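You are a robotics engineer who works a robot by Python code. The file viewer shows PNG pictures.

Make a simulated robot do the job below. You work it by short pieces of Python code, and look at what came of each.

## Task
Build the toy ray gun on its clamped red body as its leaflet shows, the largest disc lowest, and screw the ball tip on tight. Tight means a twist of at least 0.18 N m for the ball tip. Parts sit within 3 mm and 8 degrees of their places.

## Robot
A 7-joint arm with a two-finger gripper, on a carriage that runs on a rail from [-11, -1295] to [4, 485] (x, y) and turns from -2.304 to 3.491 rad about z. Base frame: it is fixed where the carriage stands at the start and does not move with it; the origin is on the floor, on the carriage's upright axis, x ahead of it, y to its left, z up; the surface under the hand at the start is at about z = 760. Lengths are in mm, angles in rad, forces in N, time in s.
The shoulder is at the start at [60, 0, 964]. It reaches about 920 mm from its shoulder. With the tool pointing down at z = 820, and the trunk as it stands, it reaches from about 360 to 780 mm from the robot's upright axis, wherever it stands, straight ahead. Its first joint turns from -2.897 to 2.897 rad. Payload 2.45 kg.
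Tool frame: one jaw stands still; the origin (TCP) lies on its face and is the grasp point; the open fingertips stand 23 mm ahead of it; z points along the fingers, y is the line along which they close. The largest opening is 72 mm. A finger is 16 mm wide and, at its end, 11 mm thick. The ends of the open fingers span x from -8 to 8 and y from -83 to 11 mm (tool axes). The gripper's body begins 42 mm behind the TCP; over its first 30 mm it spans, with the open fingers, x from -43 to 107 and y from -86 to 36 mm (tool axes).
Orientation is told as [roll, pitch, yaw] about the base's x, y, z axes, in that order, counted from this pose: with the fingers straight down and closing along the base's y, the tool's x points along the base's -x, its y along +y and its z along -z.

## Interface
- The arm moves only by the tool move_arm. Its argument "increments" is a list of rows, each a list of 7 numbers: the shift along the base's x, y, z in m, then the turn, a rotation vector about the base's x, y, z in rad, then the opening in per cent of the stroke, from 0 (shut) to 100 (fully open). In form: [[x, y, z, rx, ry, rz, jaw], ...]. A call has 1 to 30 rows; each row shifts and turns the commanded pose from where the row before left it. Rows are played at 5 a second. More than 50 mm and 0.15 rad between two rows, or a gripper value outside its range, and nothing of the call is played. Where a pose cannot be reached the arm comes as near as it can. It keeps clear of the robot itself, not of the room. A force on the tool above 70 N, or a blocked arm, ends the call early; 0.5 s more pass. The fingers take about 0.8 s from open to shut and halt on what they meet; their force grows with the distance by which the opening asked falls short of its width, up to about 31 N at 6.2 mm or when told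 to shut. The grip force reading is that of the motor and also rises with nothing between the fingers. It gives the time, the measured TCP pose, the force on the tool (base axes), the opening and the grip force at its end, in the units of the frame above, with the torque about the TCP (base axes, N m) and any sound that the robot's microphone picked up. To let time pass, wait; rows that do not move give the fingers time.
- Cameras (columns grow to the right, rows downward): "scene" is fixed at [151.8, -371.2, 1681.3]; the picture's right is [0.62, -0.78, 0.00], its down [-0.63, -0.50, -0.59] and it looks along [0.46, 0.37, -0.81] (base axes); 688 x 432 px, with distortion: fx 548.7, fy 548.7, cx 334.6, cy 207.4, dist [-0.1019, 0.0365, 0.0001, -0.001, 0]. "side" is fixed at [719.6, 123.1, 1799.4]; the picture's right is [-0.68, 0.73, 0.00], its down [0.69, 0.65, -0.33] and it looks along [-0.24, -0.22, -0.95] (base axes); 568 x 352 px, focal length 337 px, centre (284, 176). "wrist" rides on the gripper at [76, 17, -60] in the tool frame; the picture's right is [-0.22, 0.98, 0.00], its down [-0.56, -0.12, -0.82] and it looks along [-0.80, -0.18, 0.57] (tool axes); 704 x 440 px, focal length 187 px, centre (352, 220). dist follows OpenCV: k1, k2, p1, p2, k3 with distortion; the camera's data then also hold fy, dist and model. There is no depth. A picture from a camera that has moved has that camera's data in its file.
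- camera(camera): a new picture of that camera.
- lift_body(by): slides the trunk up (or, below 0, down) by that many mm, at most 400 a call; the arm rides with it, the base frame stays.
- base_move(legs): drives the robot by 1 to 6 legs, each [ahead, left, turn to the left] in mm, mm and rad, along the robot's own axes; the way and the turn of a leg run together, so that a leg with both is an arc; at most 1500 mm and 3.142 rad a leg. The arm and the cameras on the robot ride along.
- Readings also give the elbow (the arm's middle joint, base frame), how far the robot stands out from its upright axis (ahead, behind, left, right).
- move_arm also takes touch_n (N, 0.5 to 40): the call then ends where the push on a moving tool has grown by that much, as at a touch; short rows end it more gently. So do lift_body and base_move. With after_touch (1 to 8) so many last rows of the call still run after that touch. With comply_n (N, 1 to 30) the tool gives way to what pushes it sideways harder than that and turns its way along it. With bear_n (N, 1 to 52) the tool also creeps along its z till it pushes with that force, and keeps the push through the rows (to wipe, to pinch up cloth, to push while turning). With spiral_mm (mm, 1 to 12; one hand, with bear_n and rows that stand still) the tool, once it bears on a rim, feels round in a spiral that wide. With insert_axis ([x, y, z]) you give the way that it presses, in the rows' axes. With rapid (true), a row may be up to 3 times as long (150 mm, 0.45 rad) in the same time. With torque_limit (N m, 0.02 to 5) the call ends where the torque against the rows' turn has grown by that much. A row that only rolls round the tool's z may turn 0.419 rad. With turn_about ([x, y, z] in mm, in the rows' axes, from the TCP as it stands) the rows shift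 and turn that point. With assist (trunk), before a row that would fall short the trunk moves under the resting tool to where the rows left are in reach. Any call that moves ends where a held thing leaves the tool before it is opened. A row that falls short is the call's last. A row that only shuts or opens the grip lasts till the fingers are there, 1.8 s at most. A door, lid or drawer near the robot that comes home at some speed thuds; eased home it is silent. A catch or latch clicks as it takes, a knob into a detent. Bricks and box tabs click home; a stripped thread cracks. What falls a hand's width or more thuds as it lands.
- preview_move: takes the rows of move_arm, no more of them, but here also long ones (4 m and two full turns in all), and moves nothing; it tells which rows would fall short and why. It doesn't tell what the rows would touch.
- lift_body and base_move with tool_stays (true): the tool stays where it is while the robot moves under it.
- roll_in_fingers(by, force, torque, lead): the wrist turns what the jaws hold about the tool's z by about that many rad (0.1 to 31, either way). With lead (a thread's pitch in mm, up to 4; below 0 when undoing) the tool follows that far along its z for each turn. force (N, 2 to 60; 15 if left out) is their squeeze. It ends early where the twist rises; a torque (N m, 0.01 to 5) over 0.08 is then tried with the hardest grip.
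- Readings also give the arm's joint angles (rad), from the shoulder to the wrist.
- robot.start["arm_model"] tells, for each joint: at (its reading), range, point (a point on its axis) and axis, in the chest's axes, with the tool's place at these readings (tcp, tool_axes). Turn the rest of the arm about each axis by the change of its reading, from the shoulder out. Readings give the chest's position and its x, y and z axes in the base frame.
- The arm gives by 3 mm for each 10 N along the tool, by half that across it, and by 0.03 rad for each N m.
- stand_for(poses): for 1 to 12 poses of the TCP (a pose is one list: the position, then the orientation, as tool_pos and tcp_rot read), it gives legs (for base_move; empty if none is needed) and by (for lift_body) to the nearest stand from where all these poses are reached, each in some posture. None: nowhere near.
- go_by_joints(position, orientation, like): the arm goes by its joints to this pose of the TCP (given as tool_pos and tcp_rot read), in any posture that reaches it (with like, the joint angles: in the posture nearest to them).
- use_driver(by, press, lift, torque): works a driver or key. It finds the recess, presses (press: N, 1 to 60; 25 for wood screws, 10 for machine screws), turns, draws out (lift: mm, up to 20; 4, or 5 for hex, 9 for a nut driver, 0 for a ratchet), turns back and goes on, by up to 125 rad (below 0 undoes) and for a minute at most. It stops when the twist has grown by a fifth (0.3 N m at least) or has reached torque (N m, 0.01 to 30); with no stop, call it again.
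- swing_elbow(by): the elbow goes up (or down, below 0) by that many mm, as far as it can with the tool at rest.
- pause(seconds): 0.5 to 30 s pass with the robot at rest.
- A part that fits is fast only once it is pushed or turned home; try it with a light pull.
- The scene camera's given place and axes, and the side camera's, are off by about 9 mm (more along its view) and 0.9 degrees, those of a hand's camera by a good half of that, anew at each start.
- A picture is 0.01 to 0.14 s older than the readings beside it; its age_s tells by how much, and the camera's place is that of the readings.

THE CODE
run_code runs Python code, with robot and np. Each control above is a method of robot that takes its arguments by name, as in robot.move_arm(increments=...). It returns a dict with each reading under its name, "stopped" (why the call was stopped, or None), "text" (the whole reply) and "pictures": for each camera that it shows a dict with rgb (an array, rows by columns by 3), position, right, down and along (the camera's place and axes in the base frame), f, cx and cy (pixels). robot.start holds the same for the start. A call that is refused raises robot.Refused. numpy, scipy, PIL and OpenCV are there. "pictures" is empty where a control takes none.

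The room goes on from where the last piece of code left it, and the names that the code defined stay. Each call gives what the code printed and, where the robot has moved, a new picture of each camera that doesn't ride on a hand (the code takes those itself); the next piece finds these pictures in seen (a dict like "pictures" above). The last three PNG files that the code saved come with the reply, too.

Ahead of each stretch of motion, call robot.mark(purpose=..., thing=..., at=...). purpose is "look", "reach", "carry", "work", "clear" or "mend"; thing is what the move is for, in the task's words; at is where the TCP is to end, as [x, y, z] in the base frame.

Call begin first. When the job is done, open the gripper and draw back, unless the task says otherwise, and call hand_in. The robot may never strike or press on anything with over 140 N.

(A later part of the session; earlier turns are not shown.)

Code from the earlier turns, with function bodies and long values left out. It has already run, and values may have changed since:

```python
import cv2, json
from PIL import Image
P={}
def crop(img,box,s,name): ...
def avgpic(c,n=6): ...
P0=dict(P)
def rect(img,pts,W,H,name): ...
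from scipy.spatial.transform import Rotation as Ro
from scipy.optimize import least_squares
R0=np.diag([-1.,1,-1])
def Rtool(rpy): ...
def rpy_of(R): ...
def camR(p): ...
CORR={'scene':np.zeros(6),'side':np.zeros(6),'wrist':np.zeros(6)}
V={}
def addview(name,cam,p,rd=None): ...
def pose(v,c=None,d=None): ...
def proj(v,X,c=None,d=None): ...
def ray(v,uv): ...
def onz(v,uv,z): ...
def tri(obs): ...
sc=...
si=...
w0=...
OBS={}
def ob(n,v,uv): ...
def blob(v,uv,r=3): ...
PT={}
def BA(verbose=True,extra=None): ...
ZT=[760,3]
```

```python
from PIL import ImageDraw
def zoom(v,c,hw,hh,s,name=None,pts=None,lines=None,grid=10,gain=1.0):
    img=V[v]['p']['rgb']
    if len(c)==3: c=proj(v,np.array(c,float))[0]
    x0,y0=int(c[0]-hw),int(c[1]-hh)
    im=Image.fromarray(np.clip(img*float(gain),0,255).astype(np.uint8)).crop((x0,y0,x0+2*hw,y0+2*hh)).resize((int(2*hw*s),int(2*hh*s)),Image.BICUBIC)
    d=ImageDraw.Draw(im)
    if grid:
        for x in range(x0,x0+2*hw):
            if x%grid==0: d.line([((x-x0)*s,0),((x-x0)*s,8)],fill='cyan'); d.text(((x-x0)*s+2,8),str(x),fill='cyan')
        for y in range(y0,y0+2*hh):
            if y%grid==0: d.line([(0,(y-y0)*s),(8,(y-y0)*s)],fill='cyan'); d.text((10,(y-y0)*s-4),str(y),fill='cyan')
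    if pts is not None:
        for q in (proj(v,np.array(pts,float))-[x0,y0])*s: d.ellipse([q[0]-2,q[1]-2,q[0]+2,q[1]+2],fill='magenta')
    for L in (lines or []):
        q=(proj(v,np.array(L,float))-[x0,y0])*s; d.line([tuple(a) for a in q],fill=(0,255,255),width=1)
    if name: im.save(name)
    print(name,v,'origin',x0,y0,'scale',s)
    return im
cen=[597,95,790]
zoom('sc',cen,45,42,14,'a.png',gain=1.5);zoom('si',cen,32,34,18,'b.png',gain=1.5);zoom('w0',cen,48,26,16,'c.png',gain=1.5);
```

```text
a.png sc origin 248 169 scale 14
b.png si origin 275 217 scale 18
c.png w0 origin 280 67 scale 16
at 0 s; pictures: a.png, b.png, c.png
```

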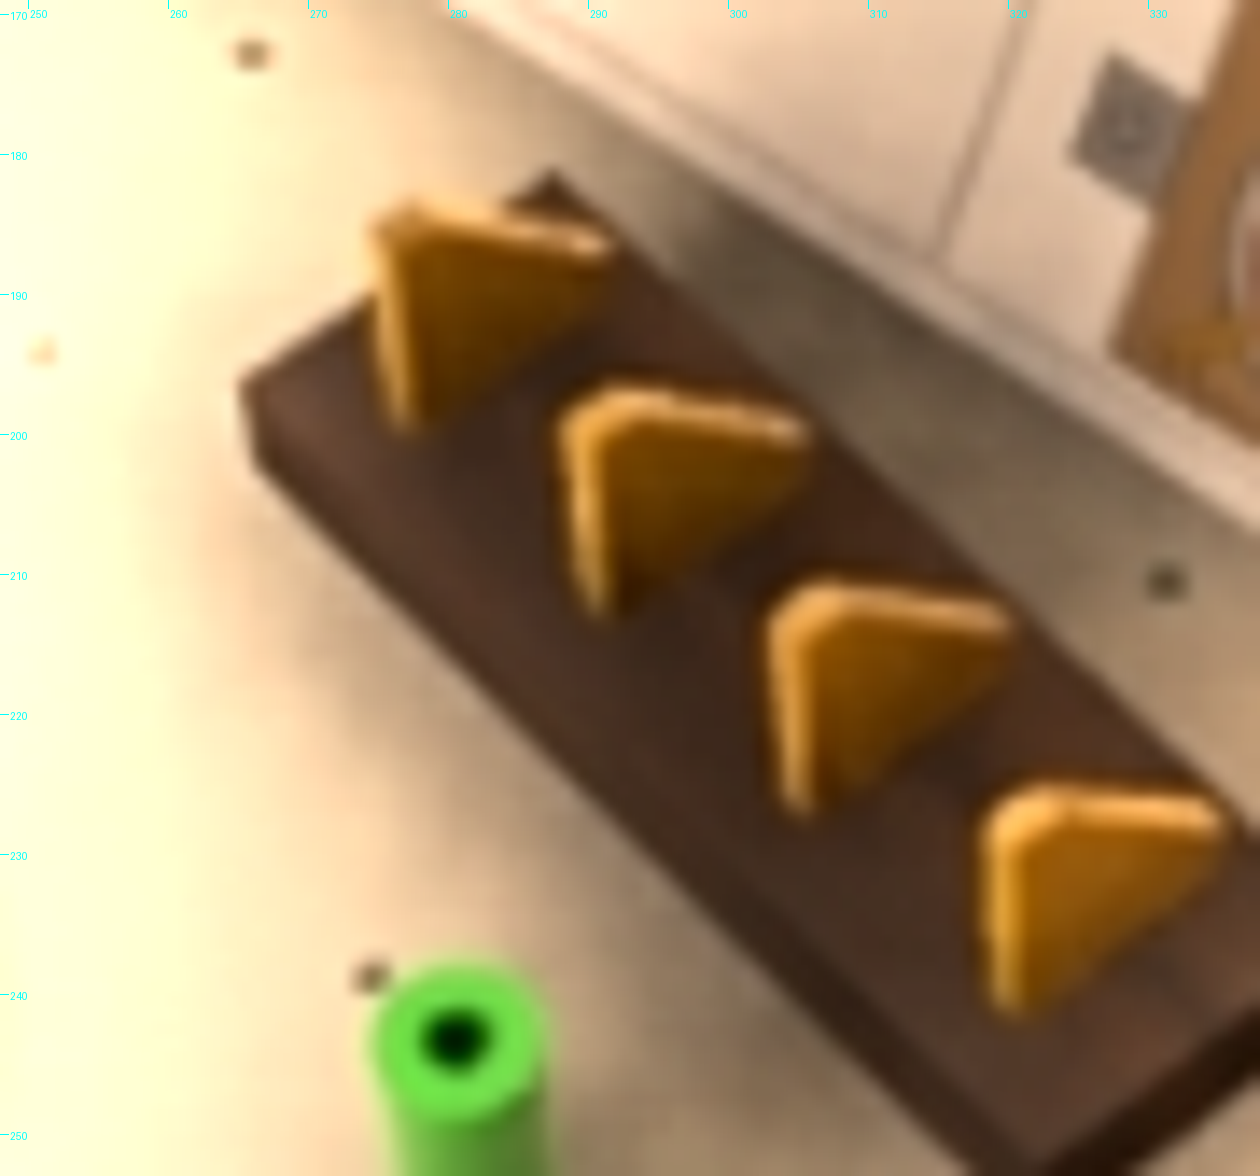

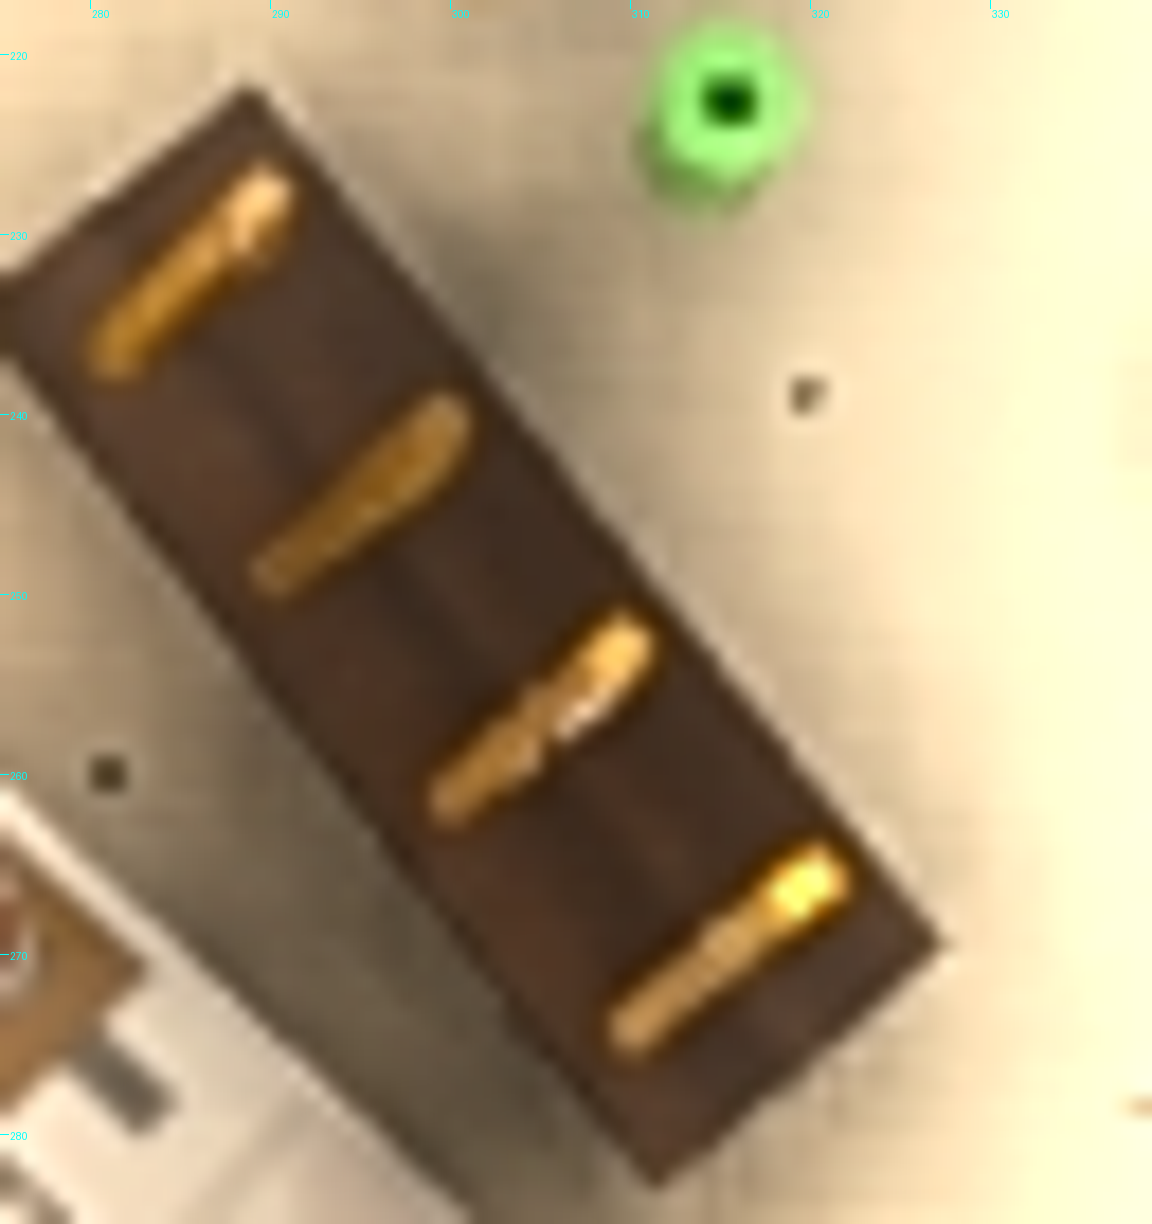

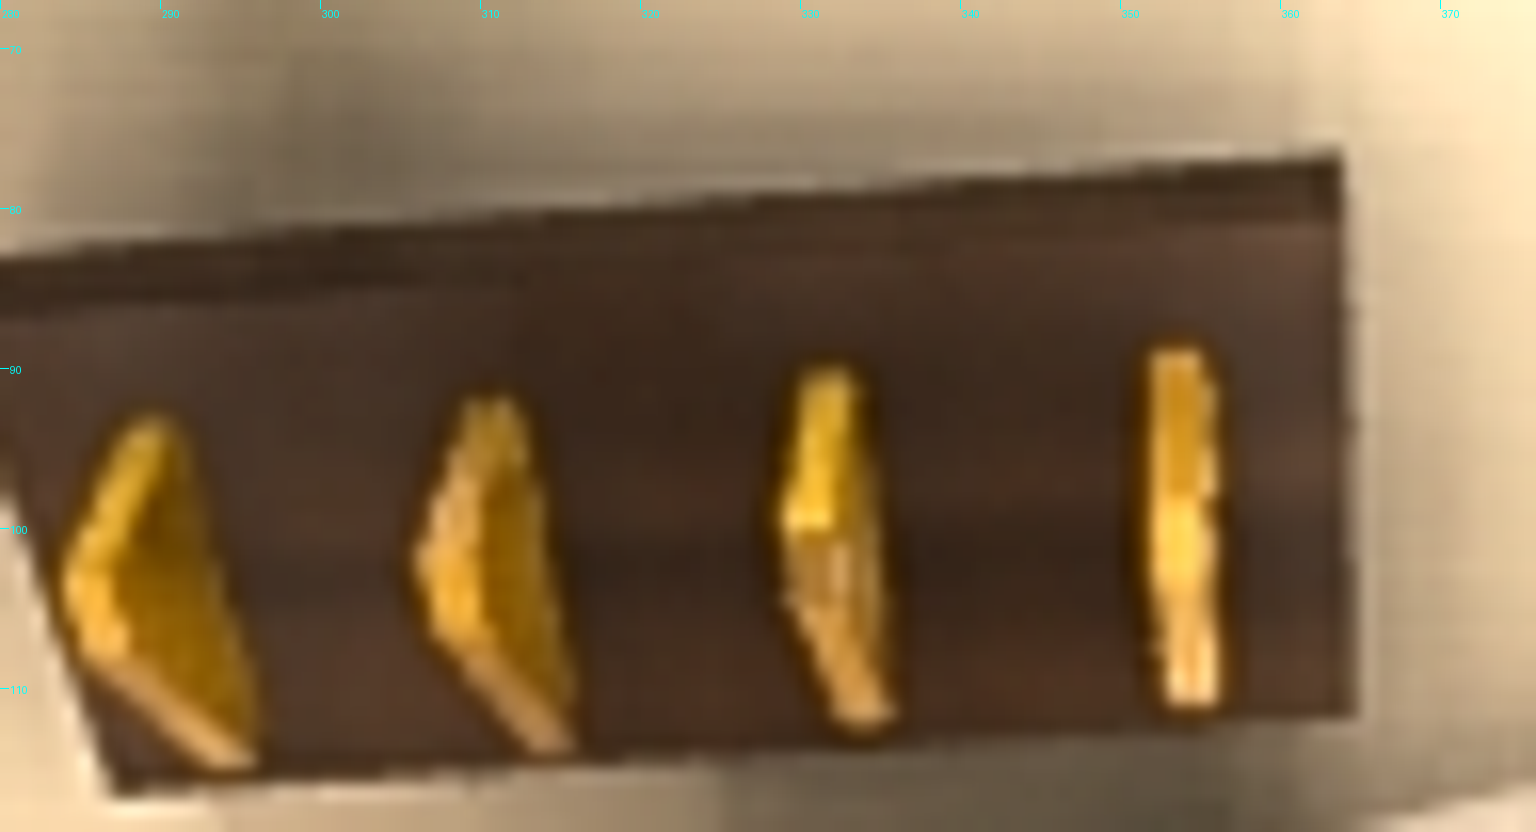

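```python
def obz(v,org,s,d):
    for n,q in d.items(): ob(n,v,(org[0]+q[0]/s,org[1]+q[1]/s))
obz('sc',(248,169),14,dict(f1b=(1005,1008),f1t=(997,835),f1o=(1050,798),f1p=(1218,815),f2b=(797,810),f2t=(783,630),f2o=(835,594),f2p=(1005,620),f3b=(595,612),f3t=(573,432),f3o=(625,397),f3p=(800,428),f4b=(402,428),f4t=(382,238),f4o=(432,208),f4p=(607,240),rk1=(240,385),rk2=(553,172)))
obz('w0',(280,67),16,dict(f1b=(155,415),f1t=(85,575),f1o=(102,655),f1p=(232,765),f2b=(490,398),f2t=(440,550),f2o=(455,635),f2p=(552,752),f3b=(828,368),f3t=(805,530),f3o=(815,610),f3p=(868,722),f4b=(1176,348),f4t=(1175,497),f4o=(1180,580),f4p=(1193,707),rk1=(1343,222),rk2=(1357,716),rk3=(112,798)))
obz('si',(275,217),18,dict(f1t=(278,178),f1p=(103,368),f2t=(455,402),f2p=(262,587),f3t=(640,628),f3p=(440,815),f4t=(835,862),f4p=(620,1042),rk1=(942,942),rk2=(657,1190),rk4=(248,85)))
obz('sc',(190,140),4.5,dict(rk3=(697,428),rk4=(594,505)))
BA()
# leaflet corners
Lc={}
for n,a,b in [('TL',(243,75),(28,110)),('TR',(1143,535),(817,28)),('BR',(826,1220),(855,527)),('BL',(57,722),(124,694))]:
    Lc[n]=tri({'sc':(230+a[0]/5,a[1]/5),'w0':(704-240-b[0]/4.4,440-180-b[1]/4.4)}); print(n,Lc[n])
def sheet(ims,cols,name):
    w=max(i.width for i in ims);h=max(i.height for i in ims);rows=(len(ims)+cols-1)//cols
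    S=Image.new('RGB',(w*cols,h*rows))
    for k,i in enumerate(ims): S.paste(i,((k%cols)*w,(k//cols)*h))
    S.save(name)
sheet([zoom(v,PT[n]-[0,0,8],20,20,10) for v in['sc','w0','si'] for n in['gr','dM','cone','ball']],4,'a.png')
sheet([zoom('sc',[551,-200,910],32,45,12),zoom('w0',[551,-200,930],42,45,12)],2,'b.png')
```

```text
sc rms 0.12 []
si rms 0.15 []
w0 rms 0.11 []
ztab 758.152417592554 2.848617123427263
scene [-1.17 -9.13 -1.53] [-0.25 -0.23 -0.73] sd [3.49 3.57 5.66] [0.18 0.2  0.22]
side [-2.03  0.35  7.81] [-0.22 -0.01  0.54] sd [3.58 3.63 4.94] [0.22 0.23 0.24]
wrist [-0.96  0.16 -4.09] [-0.2  -0.04  0.05] sd [2.51 2.24 3.39] [0.19 0.23 0.2 ]
dS [584.34 292.52 776.83] [3.85 3.37 3.15]
dL [481.   167.84 776.96] [3.74 3.05 3.15]
gr [519.1   57.98 806.82] [3.61 2.87 2.82]
dM [505.11  -3.9  776.74] [3.67 2.95 2.92]
cone [636.72 -82.28 780.68] [3.82 3.21 2.95]
ball [ 718.57 -231.92  780.37] [4.14 3.74 3.02]
rodT [ 551.27 -199.19  995.33] [3.49 3.19 2.32]
rodB [ 551.01 -199.82  863.82] [3.7  3.33 2.64]
sA [ 567.8  -182.76  863.87] [3.68 3.29 2.62]
sB [ 534.28 -182.54  863.43] [3.66 3.26 2.6 ]
sC [ 534.11 -216.03  863.29] [3.71 3.36 2.62]
sD [ 567.31 -216.35  864.37] [3.73 3.39 2.62]
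f1b [581.74  14.84 779.6 ] [3.72 3.01 3.01]
f1t [581.61  14.54 824.29] [3.62 2.94 2.75]
f1o [590.23  12.55 825.22] [3.64 2.96 2.79]
f1p [620.37   8.46 790.02] [3.75 3.05 2.92]
f2b [588.98  58.95 779.72] [3.73 2.99 3.02]
f2t [588.55  58.74 824.61] [3.63 2.92 2.76]
f2o [597.41  56.9  825.53] [3.65 2.94 2.82]
f2p [628.01  52.91 789.78] [3.75 3.03 2.93]
f3b [595.23 103.37 781.1 ] [3.75 3.01 3.08]
f3t [595.45 103.26 825.49] [3.64 2.93 2.78]
f3o [604.3  101.65 825.74] [3.68 2.95 2.87]
f3p [634.6   97.68 789.81] [3.77 3.04 2.95]
f4b [602.87 147.93 780.14] [3.79 3.06 3.15]
f4t [602.42 147.82 825.38] [3.67 2.98 2.84]
f4o [612.01 146.25 824.17] [3.73 3.   2.96]
f4p [641.9  142.04 790.96] [3.79 3.08 2.96]
rk1 [593.76 171.32 780.47] [3.76 3.06 3.03]
rk2 [653.23 163.1  779.41] [3.85 3.13 3.03]
rk3 [624.41 -14.63 779.93] [3.79 3.1  3.  ]
rk4 [566.26  -4.81 778.73] [3.74 3.05 3.13]
TL [ 824.2   322.26 1025.94]
TR [ 829.33  -97.28 1023.99]
BR [678.63 -98.43 762.72]
BL [671.86 321.02 769.56]
None sc origin 260 225 scale 10
None sc origin 281 256 scale 10
None sc origin 356 231 scale 10
None sc origin 443 245 scale 10
None w0 origin 272 32 scale 10
None w0 origin 241 27 scale 10
None w0 origin 244 106 scale 10
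None w0 origin 216 143 scale 10
None si origin 295 203 scale 10
None si origin 282 188 scale 10
None si origin 234 201 scale 10
None si origin 181 188 scale 10
None sc origin 376 237 scale 12
None w0 origin 108 97 scale 12
at 0 s; pictures: a.png
```

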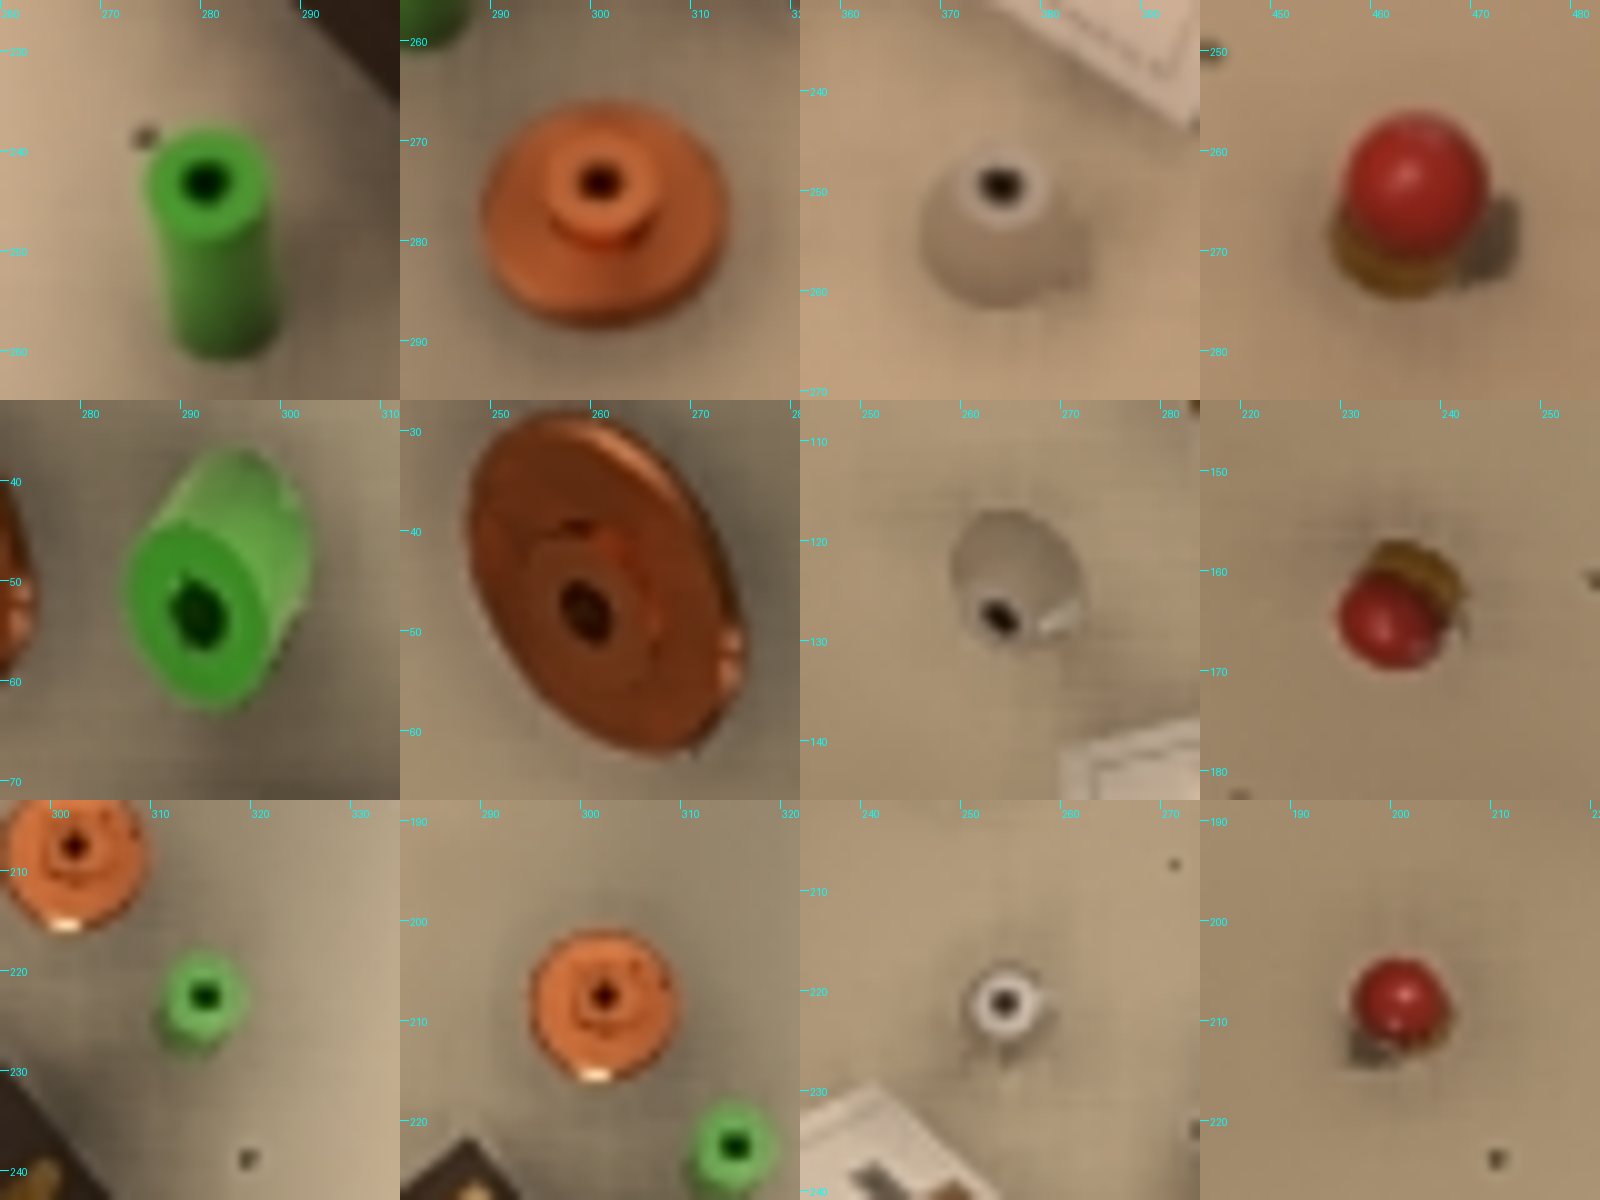

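```python
def T(rd): return Rtool(rd['tcp_rot']),np.array(rd['tool_pos'],float)
def tool2base(rd,q):
    R,t=T(rd); return np.atleast_2d(np.array(q,float))@R.T+t
def boxl(x0,x1,y0,y1,z0,z1):
    a=[[x0,y0],[x1,y0],[x1,y1],[x0,y1],[x0,y0]]
    return [[[*q,z0] for q in a],[[*q,z1] for q in a]]+[[[*q,z0],[*q,z1]] for q in a[:4]]
rd=robot.start
L=[tool2base(rd,l) for l in boxl(-8,8,0,11,-42,23)+boxl(-8,8,-83,-72,-42,23)+boxl(-43,107,-86,36,-72,-42)]
zoom('sc',(195,60),75,60,9,'a.png',lines=L,pts=tool2base(rd,[[76,17,-60]]),gain=1.3)
zoom('si',(385,205),60,45,11,'b.png',lines=L,pts=tool2base(rd,[[76,17,-60]]),gain=1.1)
L=[tool2base(rd,l) for l in boxl(-8,8,0,11,-42,23)+boxl(-8,8,-83,-72,-42,23)]
zoom('w0',(290,290),200,150,3.6,'c.png',lines=L,gain=1.3,grid=20);
```

```text
a.png sc origin 120 0 scale 9
b.png si origin 325 160 scale 11
c.png w0 origin 90 140 scale 3.6
at 0 s; pictures: a.png, b.png, c.png
```

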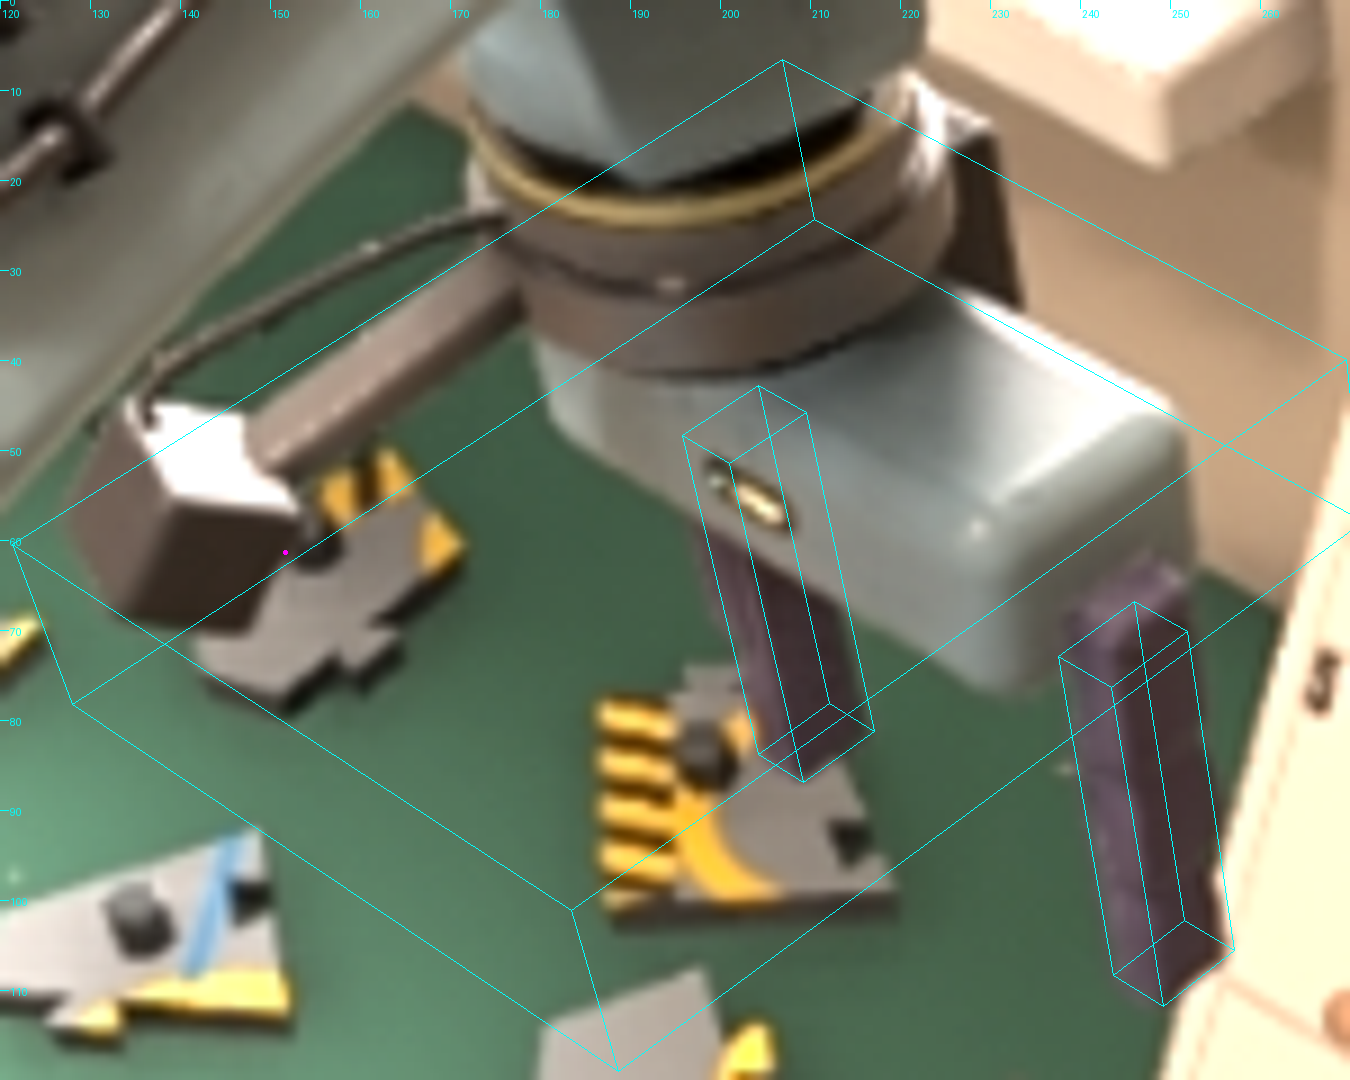

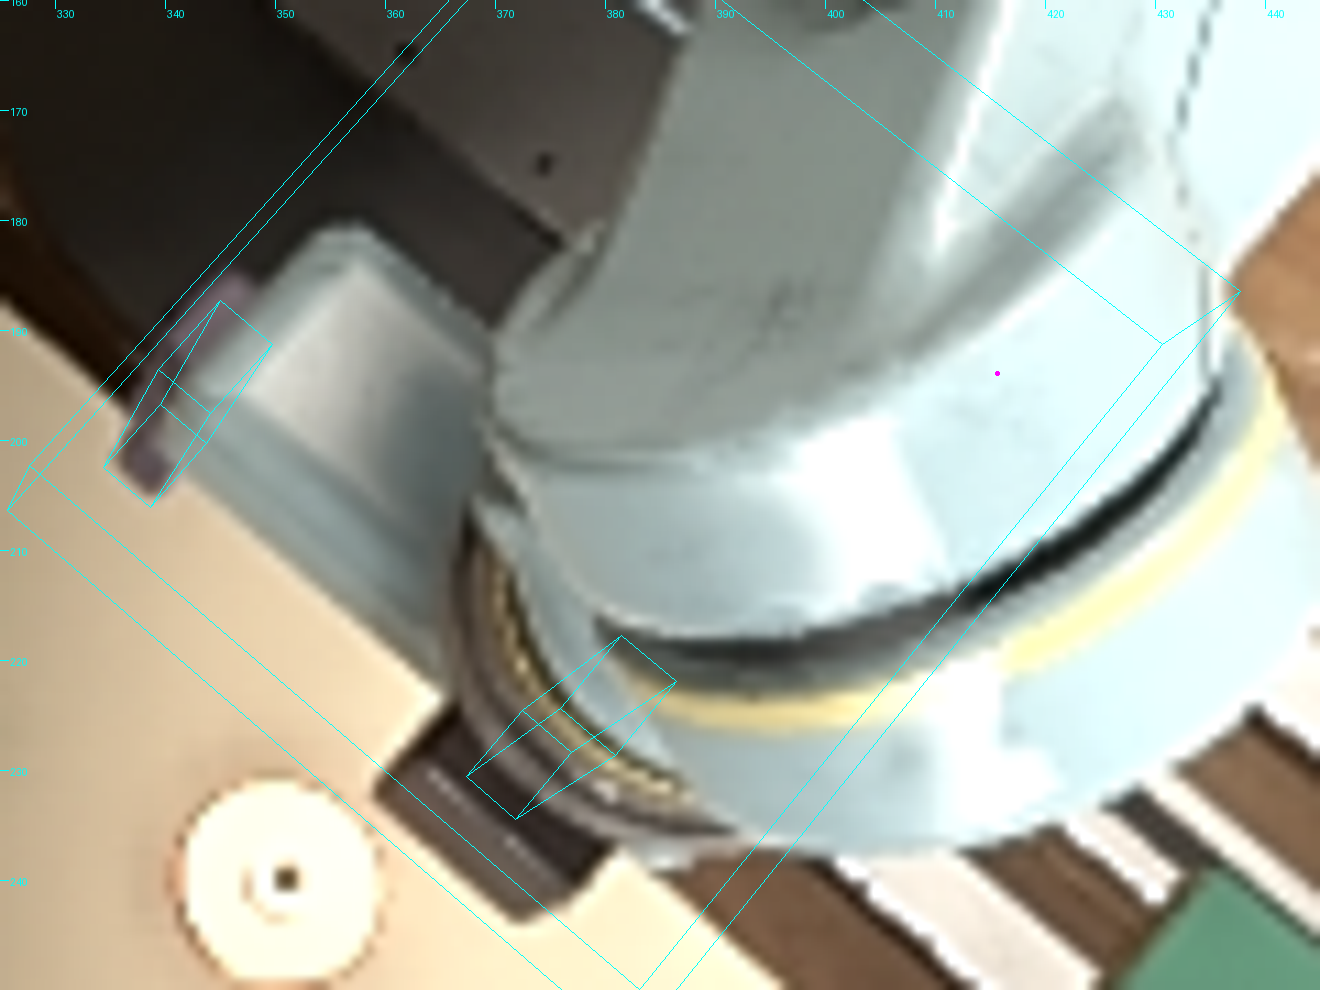

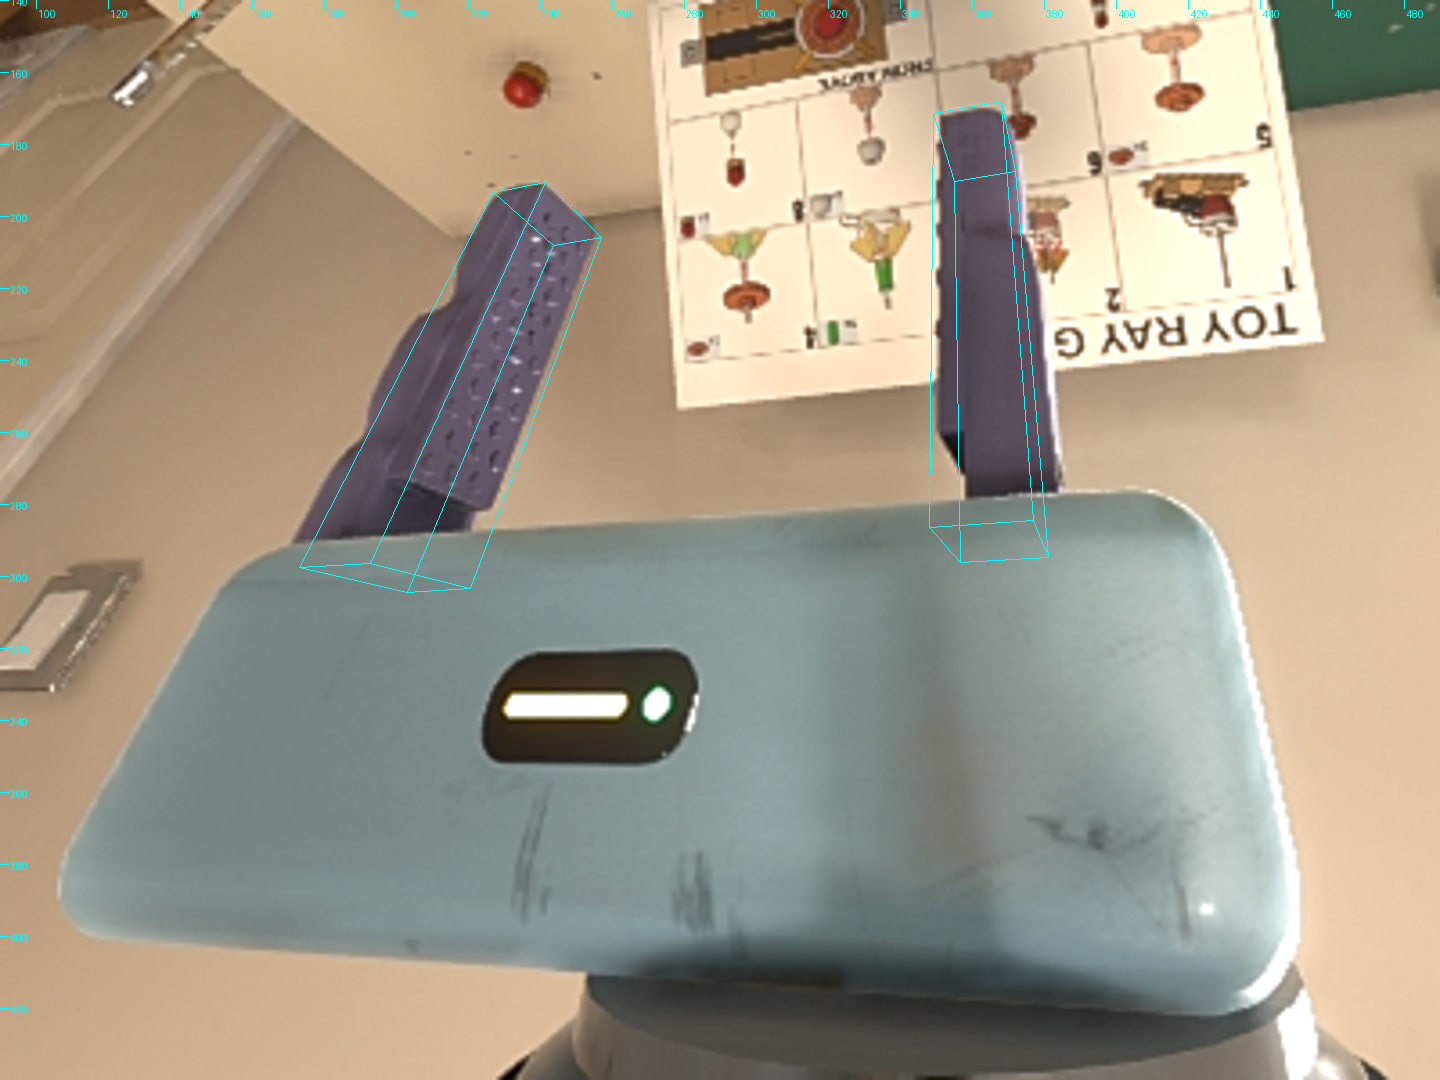

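```python
def circ(c,r,n=40): 
    a=np.linspace(0,2*np.pi,n+1); return np.c_[c[0]+r*np.cos(a),c[1]+r*np.sin(a),np.full(n+1,c[2])]
def ray_tool(v,uv,rd):
    t,d=ray(v,uv);R,p=T(rd); return R.T@(t-p),R.T@d
def hit(v,uv,rd,n,c):
    t,d=ray_tool(v,uv,rd); n=np.array(n,float); return t+d*(c-n@t)/(n@d)
S=lambda x,y:(120+x/9,y/9)
nrm=[-0.218,0.976,0]
for nm,q,off in [('arm top root',(505,255),0),('arm top end',(255,440),0),('arm low near root',(525,320),-5),('arm low near end',(290,480),-5),('arm up near root',(520,280),-5),('arm up near end',(270,465),-5),
   ('cam a',(180,492),-13),('cam b',(303,512),-13),('cam c',(248,635),-13),('cam d',(122,620),-13)]:
    print(nm,hit('sc',S(*q),rd,nrm,off))
for nm,q in [('blk top',(992,130)),('blk low',(1022,300))]: print(nm,hit('sc',S(*q),rd,[1,0,0],-43))
L=[tool2base(rd,l) for l in boxl(-20,20,-75,36,-80,-42)+boxl(-43,-20,-13,13,-95,-60)+[circ([0,0,-80],32),circ([0,0,-105],32)]]
zoom('sc',(195,60),75,60,9,'a.png',lines=L,gain=1.3)
zoom('w0',(290,320),200,120,3.6,'b.png',lines=L[:6]+[L[-2]],gain=1.3,grid=20)
sheet([zoom('sc',[551,-200,910],32,45,10),zoom('w0',[551,-200,930],42,45,9)],2,'c.png')
```

```text
arm top root [ 32.9    7.35 -91.58]
arm top end [ 75.22  16.8  -80.03]
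arm low near root [ 35.27   2.76 -83.69]
arm low near end [ 74.64  11.55 -75.08]
arm up near root [ 34.49   2.58 -90.31]
arm up near end [ 76.72  12.01 -78.84]
cam a [ 93.74   7.62 -86.97]
cam b [ 78.21   4.15 -75.25]
cam c [ 91.1    7.03 -59.74]
cam d [107.16  10.61 -71.34]
blk top [-43.   -13.04 -79.95]
blk low [-43.   -13.43 -48.92]
a.png sc origin 120 0 scale 9
b.png w0 origin 90 200 scale 3.6
None sc origin 376 237 scale 10
None w0 origin 108 97 scale 9
at 0 s; pictures: a.png, b.png, c.png
```

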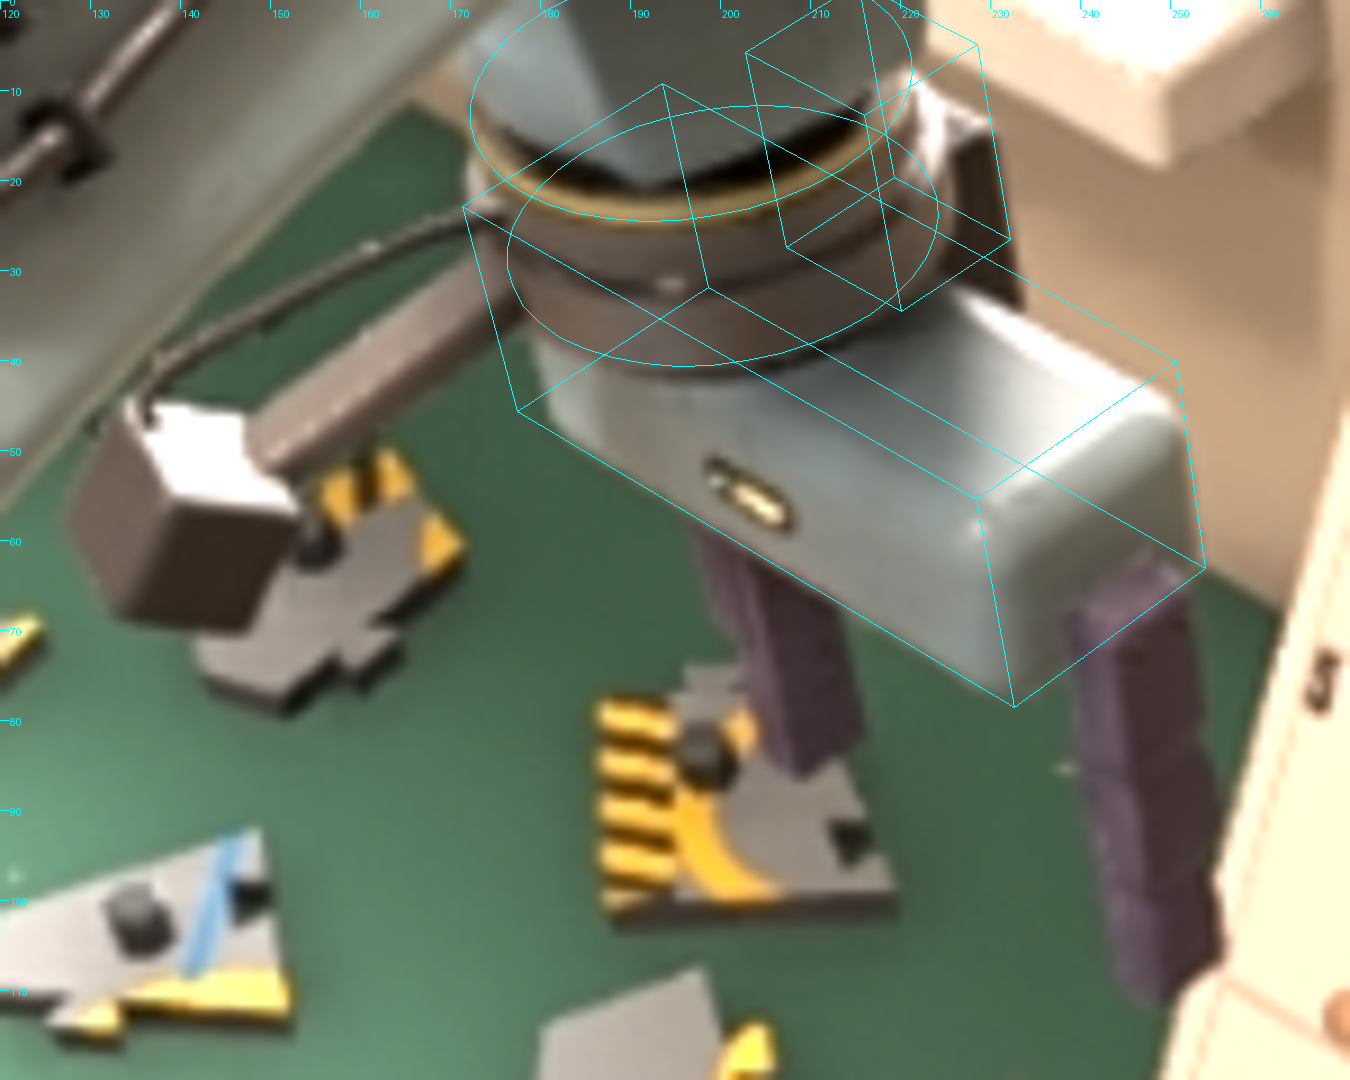

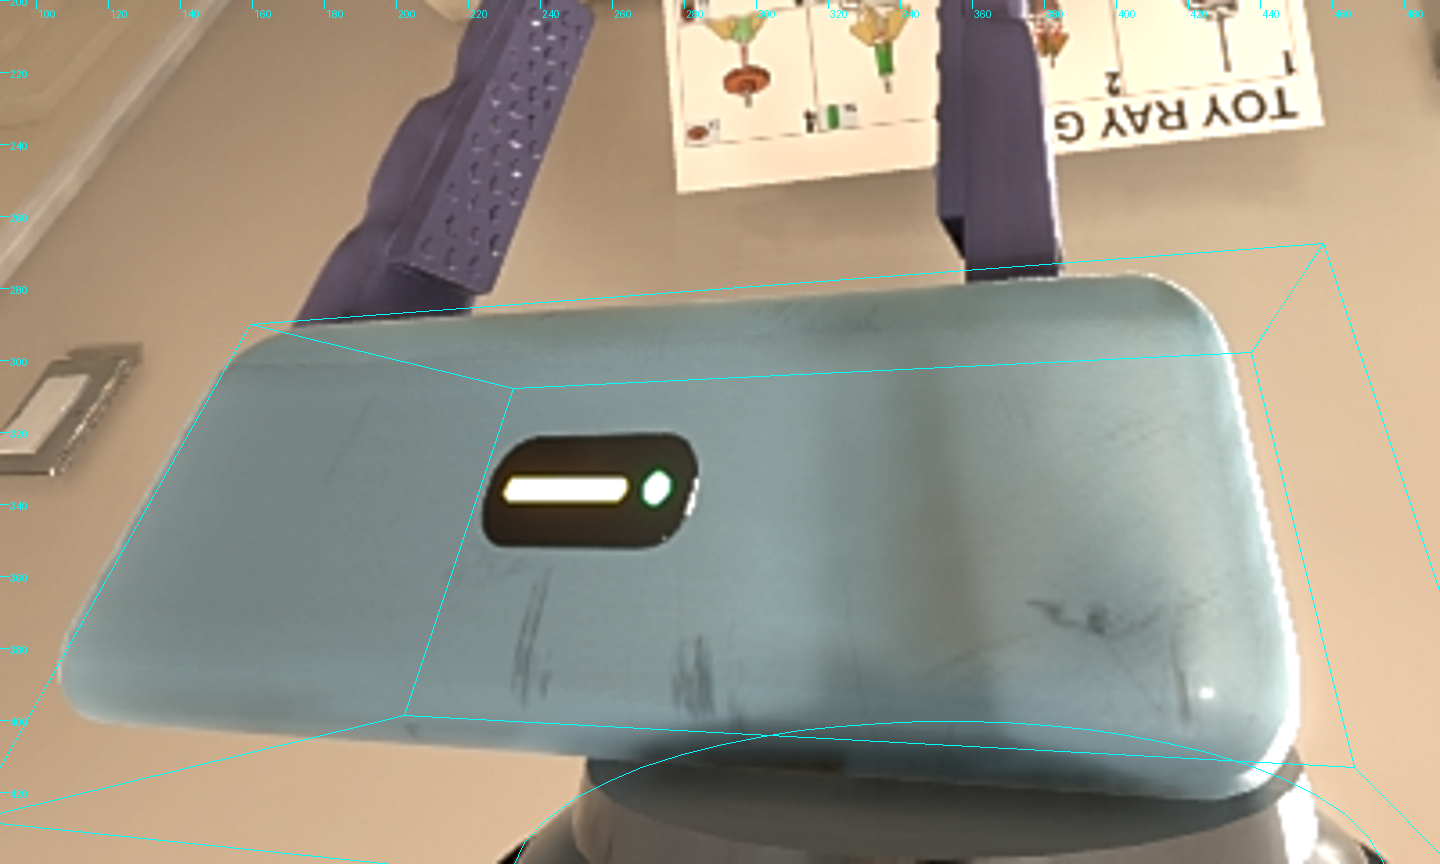

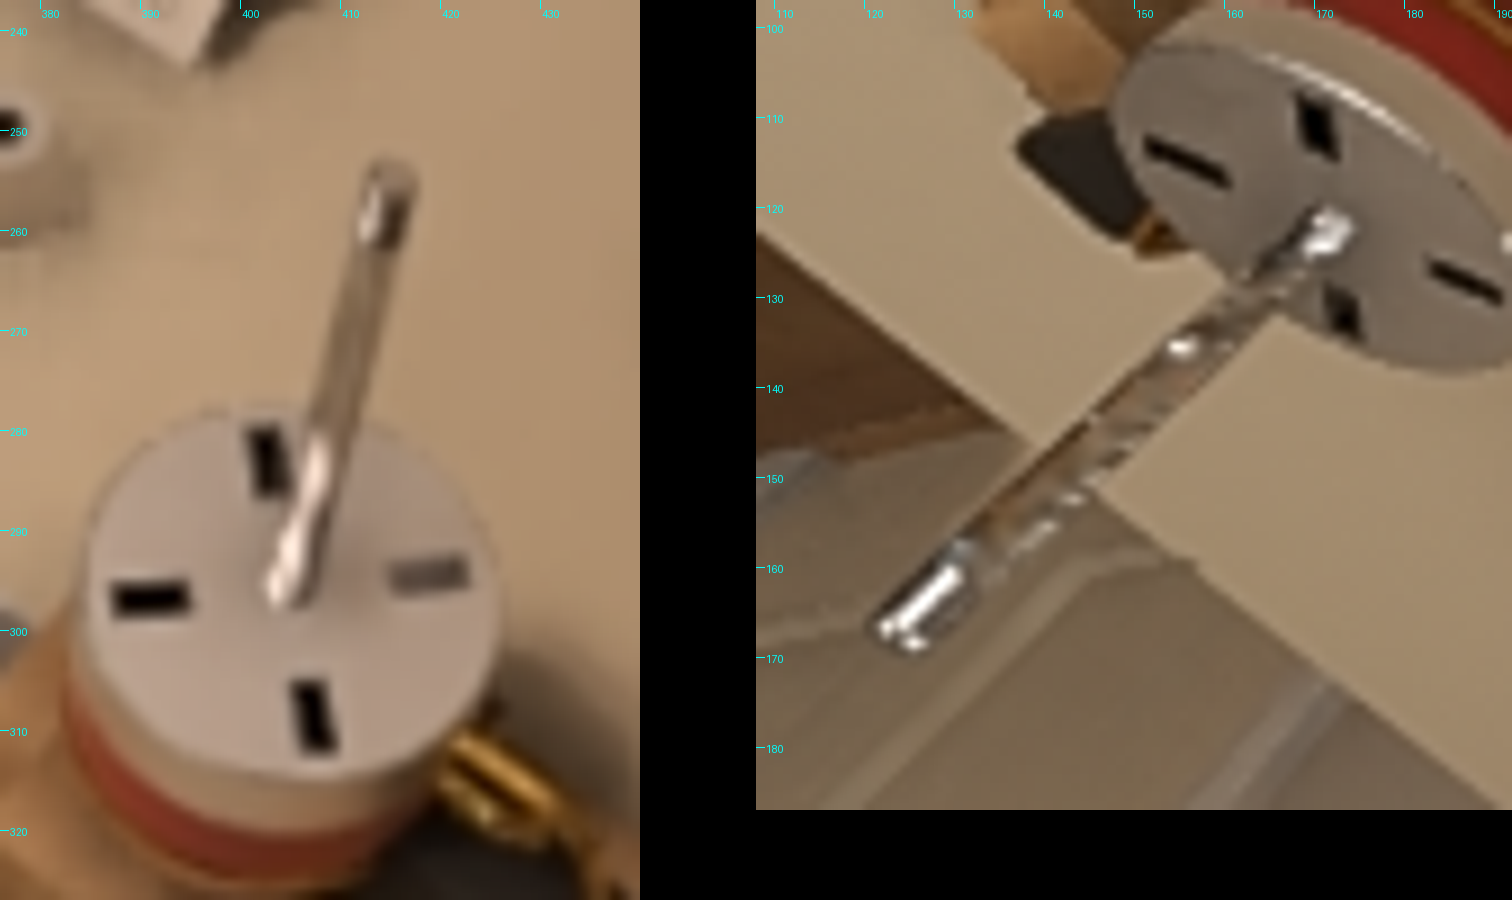

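```python
rad=np.radians
ST=dict(cmd=np.r_[523.1,162.6,1162.0,0,0,0,100.],rd=robot.start)
def W(p,rpy,gap,v=220,w=0.68):
    return dict(q=np.r_[p,rpy,np.clip(gap/72*100,0,100)],v=v,w=w)
def plan(wps,start=None,sm=0.5):
    q0=ST['cmd'] if start is None else start
    qs=[q0]+[w['q'] for w in wps]; ts=[0]
    for a,b,w in zip(qs,qs[1:],wps):
        ts.append(ts[-1]+max(np.linalg.norm(b[:3]-a[:3])/w['v'],np.linalg.norm(b[3:6]-a[3:6])/w['w'],0.02))
    qs=np.array(qs);ts=np.array(ts); n=max(1,int(np.ceil((ts[-1]+sm)/0.2-0.3)))
    out=[]
    for k in range(1,n+1):
        tt=k*(ts[-1]+sm)/n-np.linspace(0,sm,41)
        out.append([np.interp(tt,ts,qs[:,j]).mean() for j in range(7)])
    out=np.array(out); out[-1]=qs[-1]; return np.vstack([q0,out])
def rows(Q):
    return [[*((b[:3]-a[:3])/1000),*Ro.from_matrix(Rtool(b[3:6])@Rtool(a[3:6]).T).as_rotvec(),float(np.clip(b[6],0,100))] for a,b in zip(Q,Q[1:])]
def rep(r):
    print('t',r['clock'],'pos',r['tool_pos'],'rot',r['tcp_rot'],'F',r['force'],'M',r['torque'],'gap',r['finger_gap'],r['grip_force'],'stop:',r['stopped'])
    known=('clock','tool_pos','tcp_rot','force:','torque:','finger_gap','grip_force','elbow','trunk','robot x','stands out','chest')
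    print('   '+' | '.join(l for l in r['text'].split('\n') if not l.startswith(known)))
    print('   cmd',ST['cmd'],'meas-cmd',np.array(r['tool_pos'])-ST['cmd'][:3],np.degrees(np.array(r['tcp_rot'])-ST['cmd'][3:6]))
def run(Q,**kw):
    R=[[float(x) for x in r] for r in rows(Q)]
    for i in range(0,len(R),30):
        r=robot.move_arm(increments=R[i:i+30],**kw); ST['rd']=r
        ST['cmd']=Q[min(i+30,len(R))].copy()
        if r['stopped']:
            ST['cmd']=np.r_[r['tool_pos'],r['tcp_rot'],ST['cmd'][6]]; break
    rep(r); return r
def snap(name,n=3,cam='wrist'):
    ims=[]
    for i in range(n):
        r=robot.camera(camera=cam); p=r['pictures'][cam]; ims.append(p['rgb'].astype(np.float32))
    p=dict(p); p['rgb']=np.clip(np.mean(ims,0)+.5,0,255).astype(np.uint8); addview(name,cam,p,ST['rd'])
def sdbox(X,b):
    lo=np.array(b[0::2]);hi=np.array(b[1::2]); d=np.maximum(lo-X,X-hi)
    return np.linalg.norm(np.maximum(d,0),axis=1)+np.minimum(d.max(1),0)
def sdcap(X,a,b,r):
    a=np.array(a,float);b=np.array(b,float);t=np.clip((X-a)@(b-a)/((b-a)@(b-a)),0,1); return np.linalg.norm(X-a-t[:,None]*(b-a),axis=1)-r
def sdcyl(X,r,z0,z1):
    d=np.c_[np.hypot(X[:,0],X[:,1])-r,np.maximum(z0-X[:,2],X[:,2]-z1)]; return np.linalg.norm(np.maximum(d,0),axis=1)+np.minimum(d.max(1),0)
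def tooldist(q,X,held=None):
    Y=(X-q[:3])@Rtool(q[3:6]); g=q[6]*.72
    if held: g=max(g,-held[0][2])
    D=dict(fix=sdbox(Y,(-8,8,0,13,-42,23)),mov=sdbox(Y,(-8,8,-g-13,-g,-50,23)),box=sdbox(Y,(-20,20,-75,33,-78,-42)),blk=sdbox(Y,(-43,-20,-14,14,-80,-43)),
       fl=sdcyl(Y,33,-125,-78),wr=sdcyl(Y,60,-240,-125),stalk=sdcap(Y,(30,7,-88),(78,17,-77),6),cam=sdbox(Y,(72,108,2,36,-88,-54)))
    for i,h in enumerate(held or []): D['held%d'%i]=sdbox(Y,h)
    k=min(D,key=lambda k:D[k].min()); return D[k].min(),k
def cylpts(c,r,z0,z1,dz=4): return np.vstack([circ([c[0],c[1],z],r,24) for z in np.linspace(z0,z1,max(2,int((z1-z0)/dz)+1))]+[circ([c[0],c[1],z1],rr,24) for rr in np.arange(0,r,4)])
def finpts(p,a):
    u=np.array([np.cos(a),np.sin(a),0]);n=np.array([-u[1],u[0],0])
    return np.array([p+u*s+n*t+[0,0,h] for s in np.arange(0,41,2.5) for t in(-3,3) for h in np.linspace(0,min(45,45-(s-10)*35/30),10)])
ROD=np.array([551.0,-199.4]); ZB=863.8; ZR=995.3
OB={'rod':cylpts(ROD,4.2,ZB,ZR,2),'body':cylpts(ROD,36,790,ZB),
    'leaf':np.array([(Lc['BL']*(1-a)+Lc['BR']*a)*(1-b)+(Lc['TL']*(1-a)+Lc['TR']*a)*b for a in np.linspace(0,1,43) for b in np.linspace(0,1,31)]),
    'gr':cylpts(PT['gr'],12,758,807),'dL':cylpts(PT['dL'],30,758,777),'dM':cylpts(PT['dM'],25,758,777),'dS':cylpts(PT['dS'],20,758,777),'cone':cylpts(PT['cone'],15,758,781),'ball':cylpts(PT['ball'],14,758,795)}
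aR=rad(-8.8)
for i in range(1,5): OB['f%d'%i]=finpts(np.r_[PT['f%dt'%i][:2],780],aR)
def check(Q,held=None,skip=(),lim=25):
    res={}
    for k,(a,b) in enumerate(zip(Q,Q[1:])):
        for s in (0.25,.5,.75,1):
            q=a+(b-a)*s
            for n,X in OB.items():
                if n in skip: continue
                d,w=tooldist(q,X,held)
                if d<res.get(n,(lim,))[0]: res[n]=(round(float(d),1),w,k)
    R=np.array(rows(Q)); print('rows',len(R),'max step',np.linalg.norm(R[:,:3],axis=1).max().round(4),np.linalg.norm(R[:,3:6],axis=1).max().round(3),'clear',res); return res
TH=rad(13)
def finpose(p,a,dn=3.0,s=7.5,h=27):
    # p: foot of the fin's inner edge; a: outward direction
    u=np.array([np.cos(a),np.sin(a),0]);n=np.array([-u[1],u[0],0]); rpy=np.array([0,TH,a])
    return p+u*s+n*dn+[0,0,h]-23*Rtool(rpy)[:,2],rpy
Z=np.array([0,0,1.])
seq=[ST['cmd']]
for i,a in zip(range(1,5),[-45,45,-135,135]):
    p,r=finpose(np.r_[PT['f%dt'%i][:2],780],aR); seq+=[np.r_[p,r,30],np.r_[p+100*Z,r,0]]
    a=rad(a); p,r=finpose(np.r_[ROD+16.6*np.array([np.cos(a),np.sin(a)]),ZB],a); seq+=[np.r_[p+90*Z,r,0],np.r_[p,r,0],np.r_[p+90*Z,r,30]]
    print(p,r,tooldist(np.r_[p,r,30],OB['rod']))
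print(robot.preview_move(increments=[[float(x) for x in r] for r in rows(np.array(seq))])['text'])
```

```text
[ 573.82 -217.98  913.21] [ 0.    0.23 -0.79] (np.float64(8.146293622109015), 'stalk')
[ 569.58 -176.58  913.21] [0.   0.23 0.79] (np.float64(8.146293622108928), 'stalk')
[ 532.42 -222.22  913.21] [ 0.    0.23 -2.36] (np.float64(8.146293622108924), 'stalk')
[ 528.18 -180.82  913.21] [0.   0.23 2.36] (np.float64(8.146293622109015), 'stalk')
every row is in reach
at 0 s; pictures: scene, side
```

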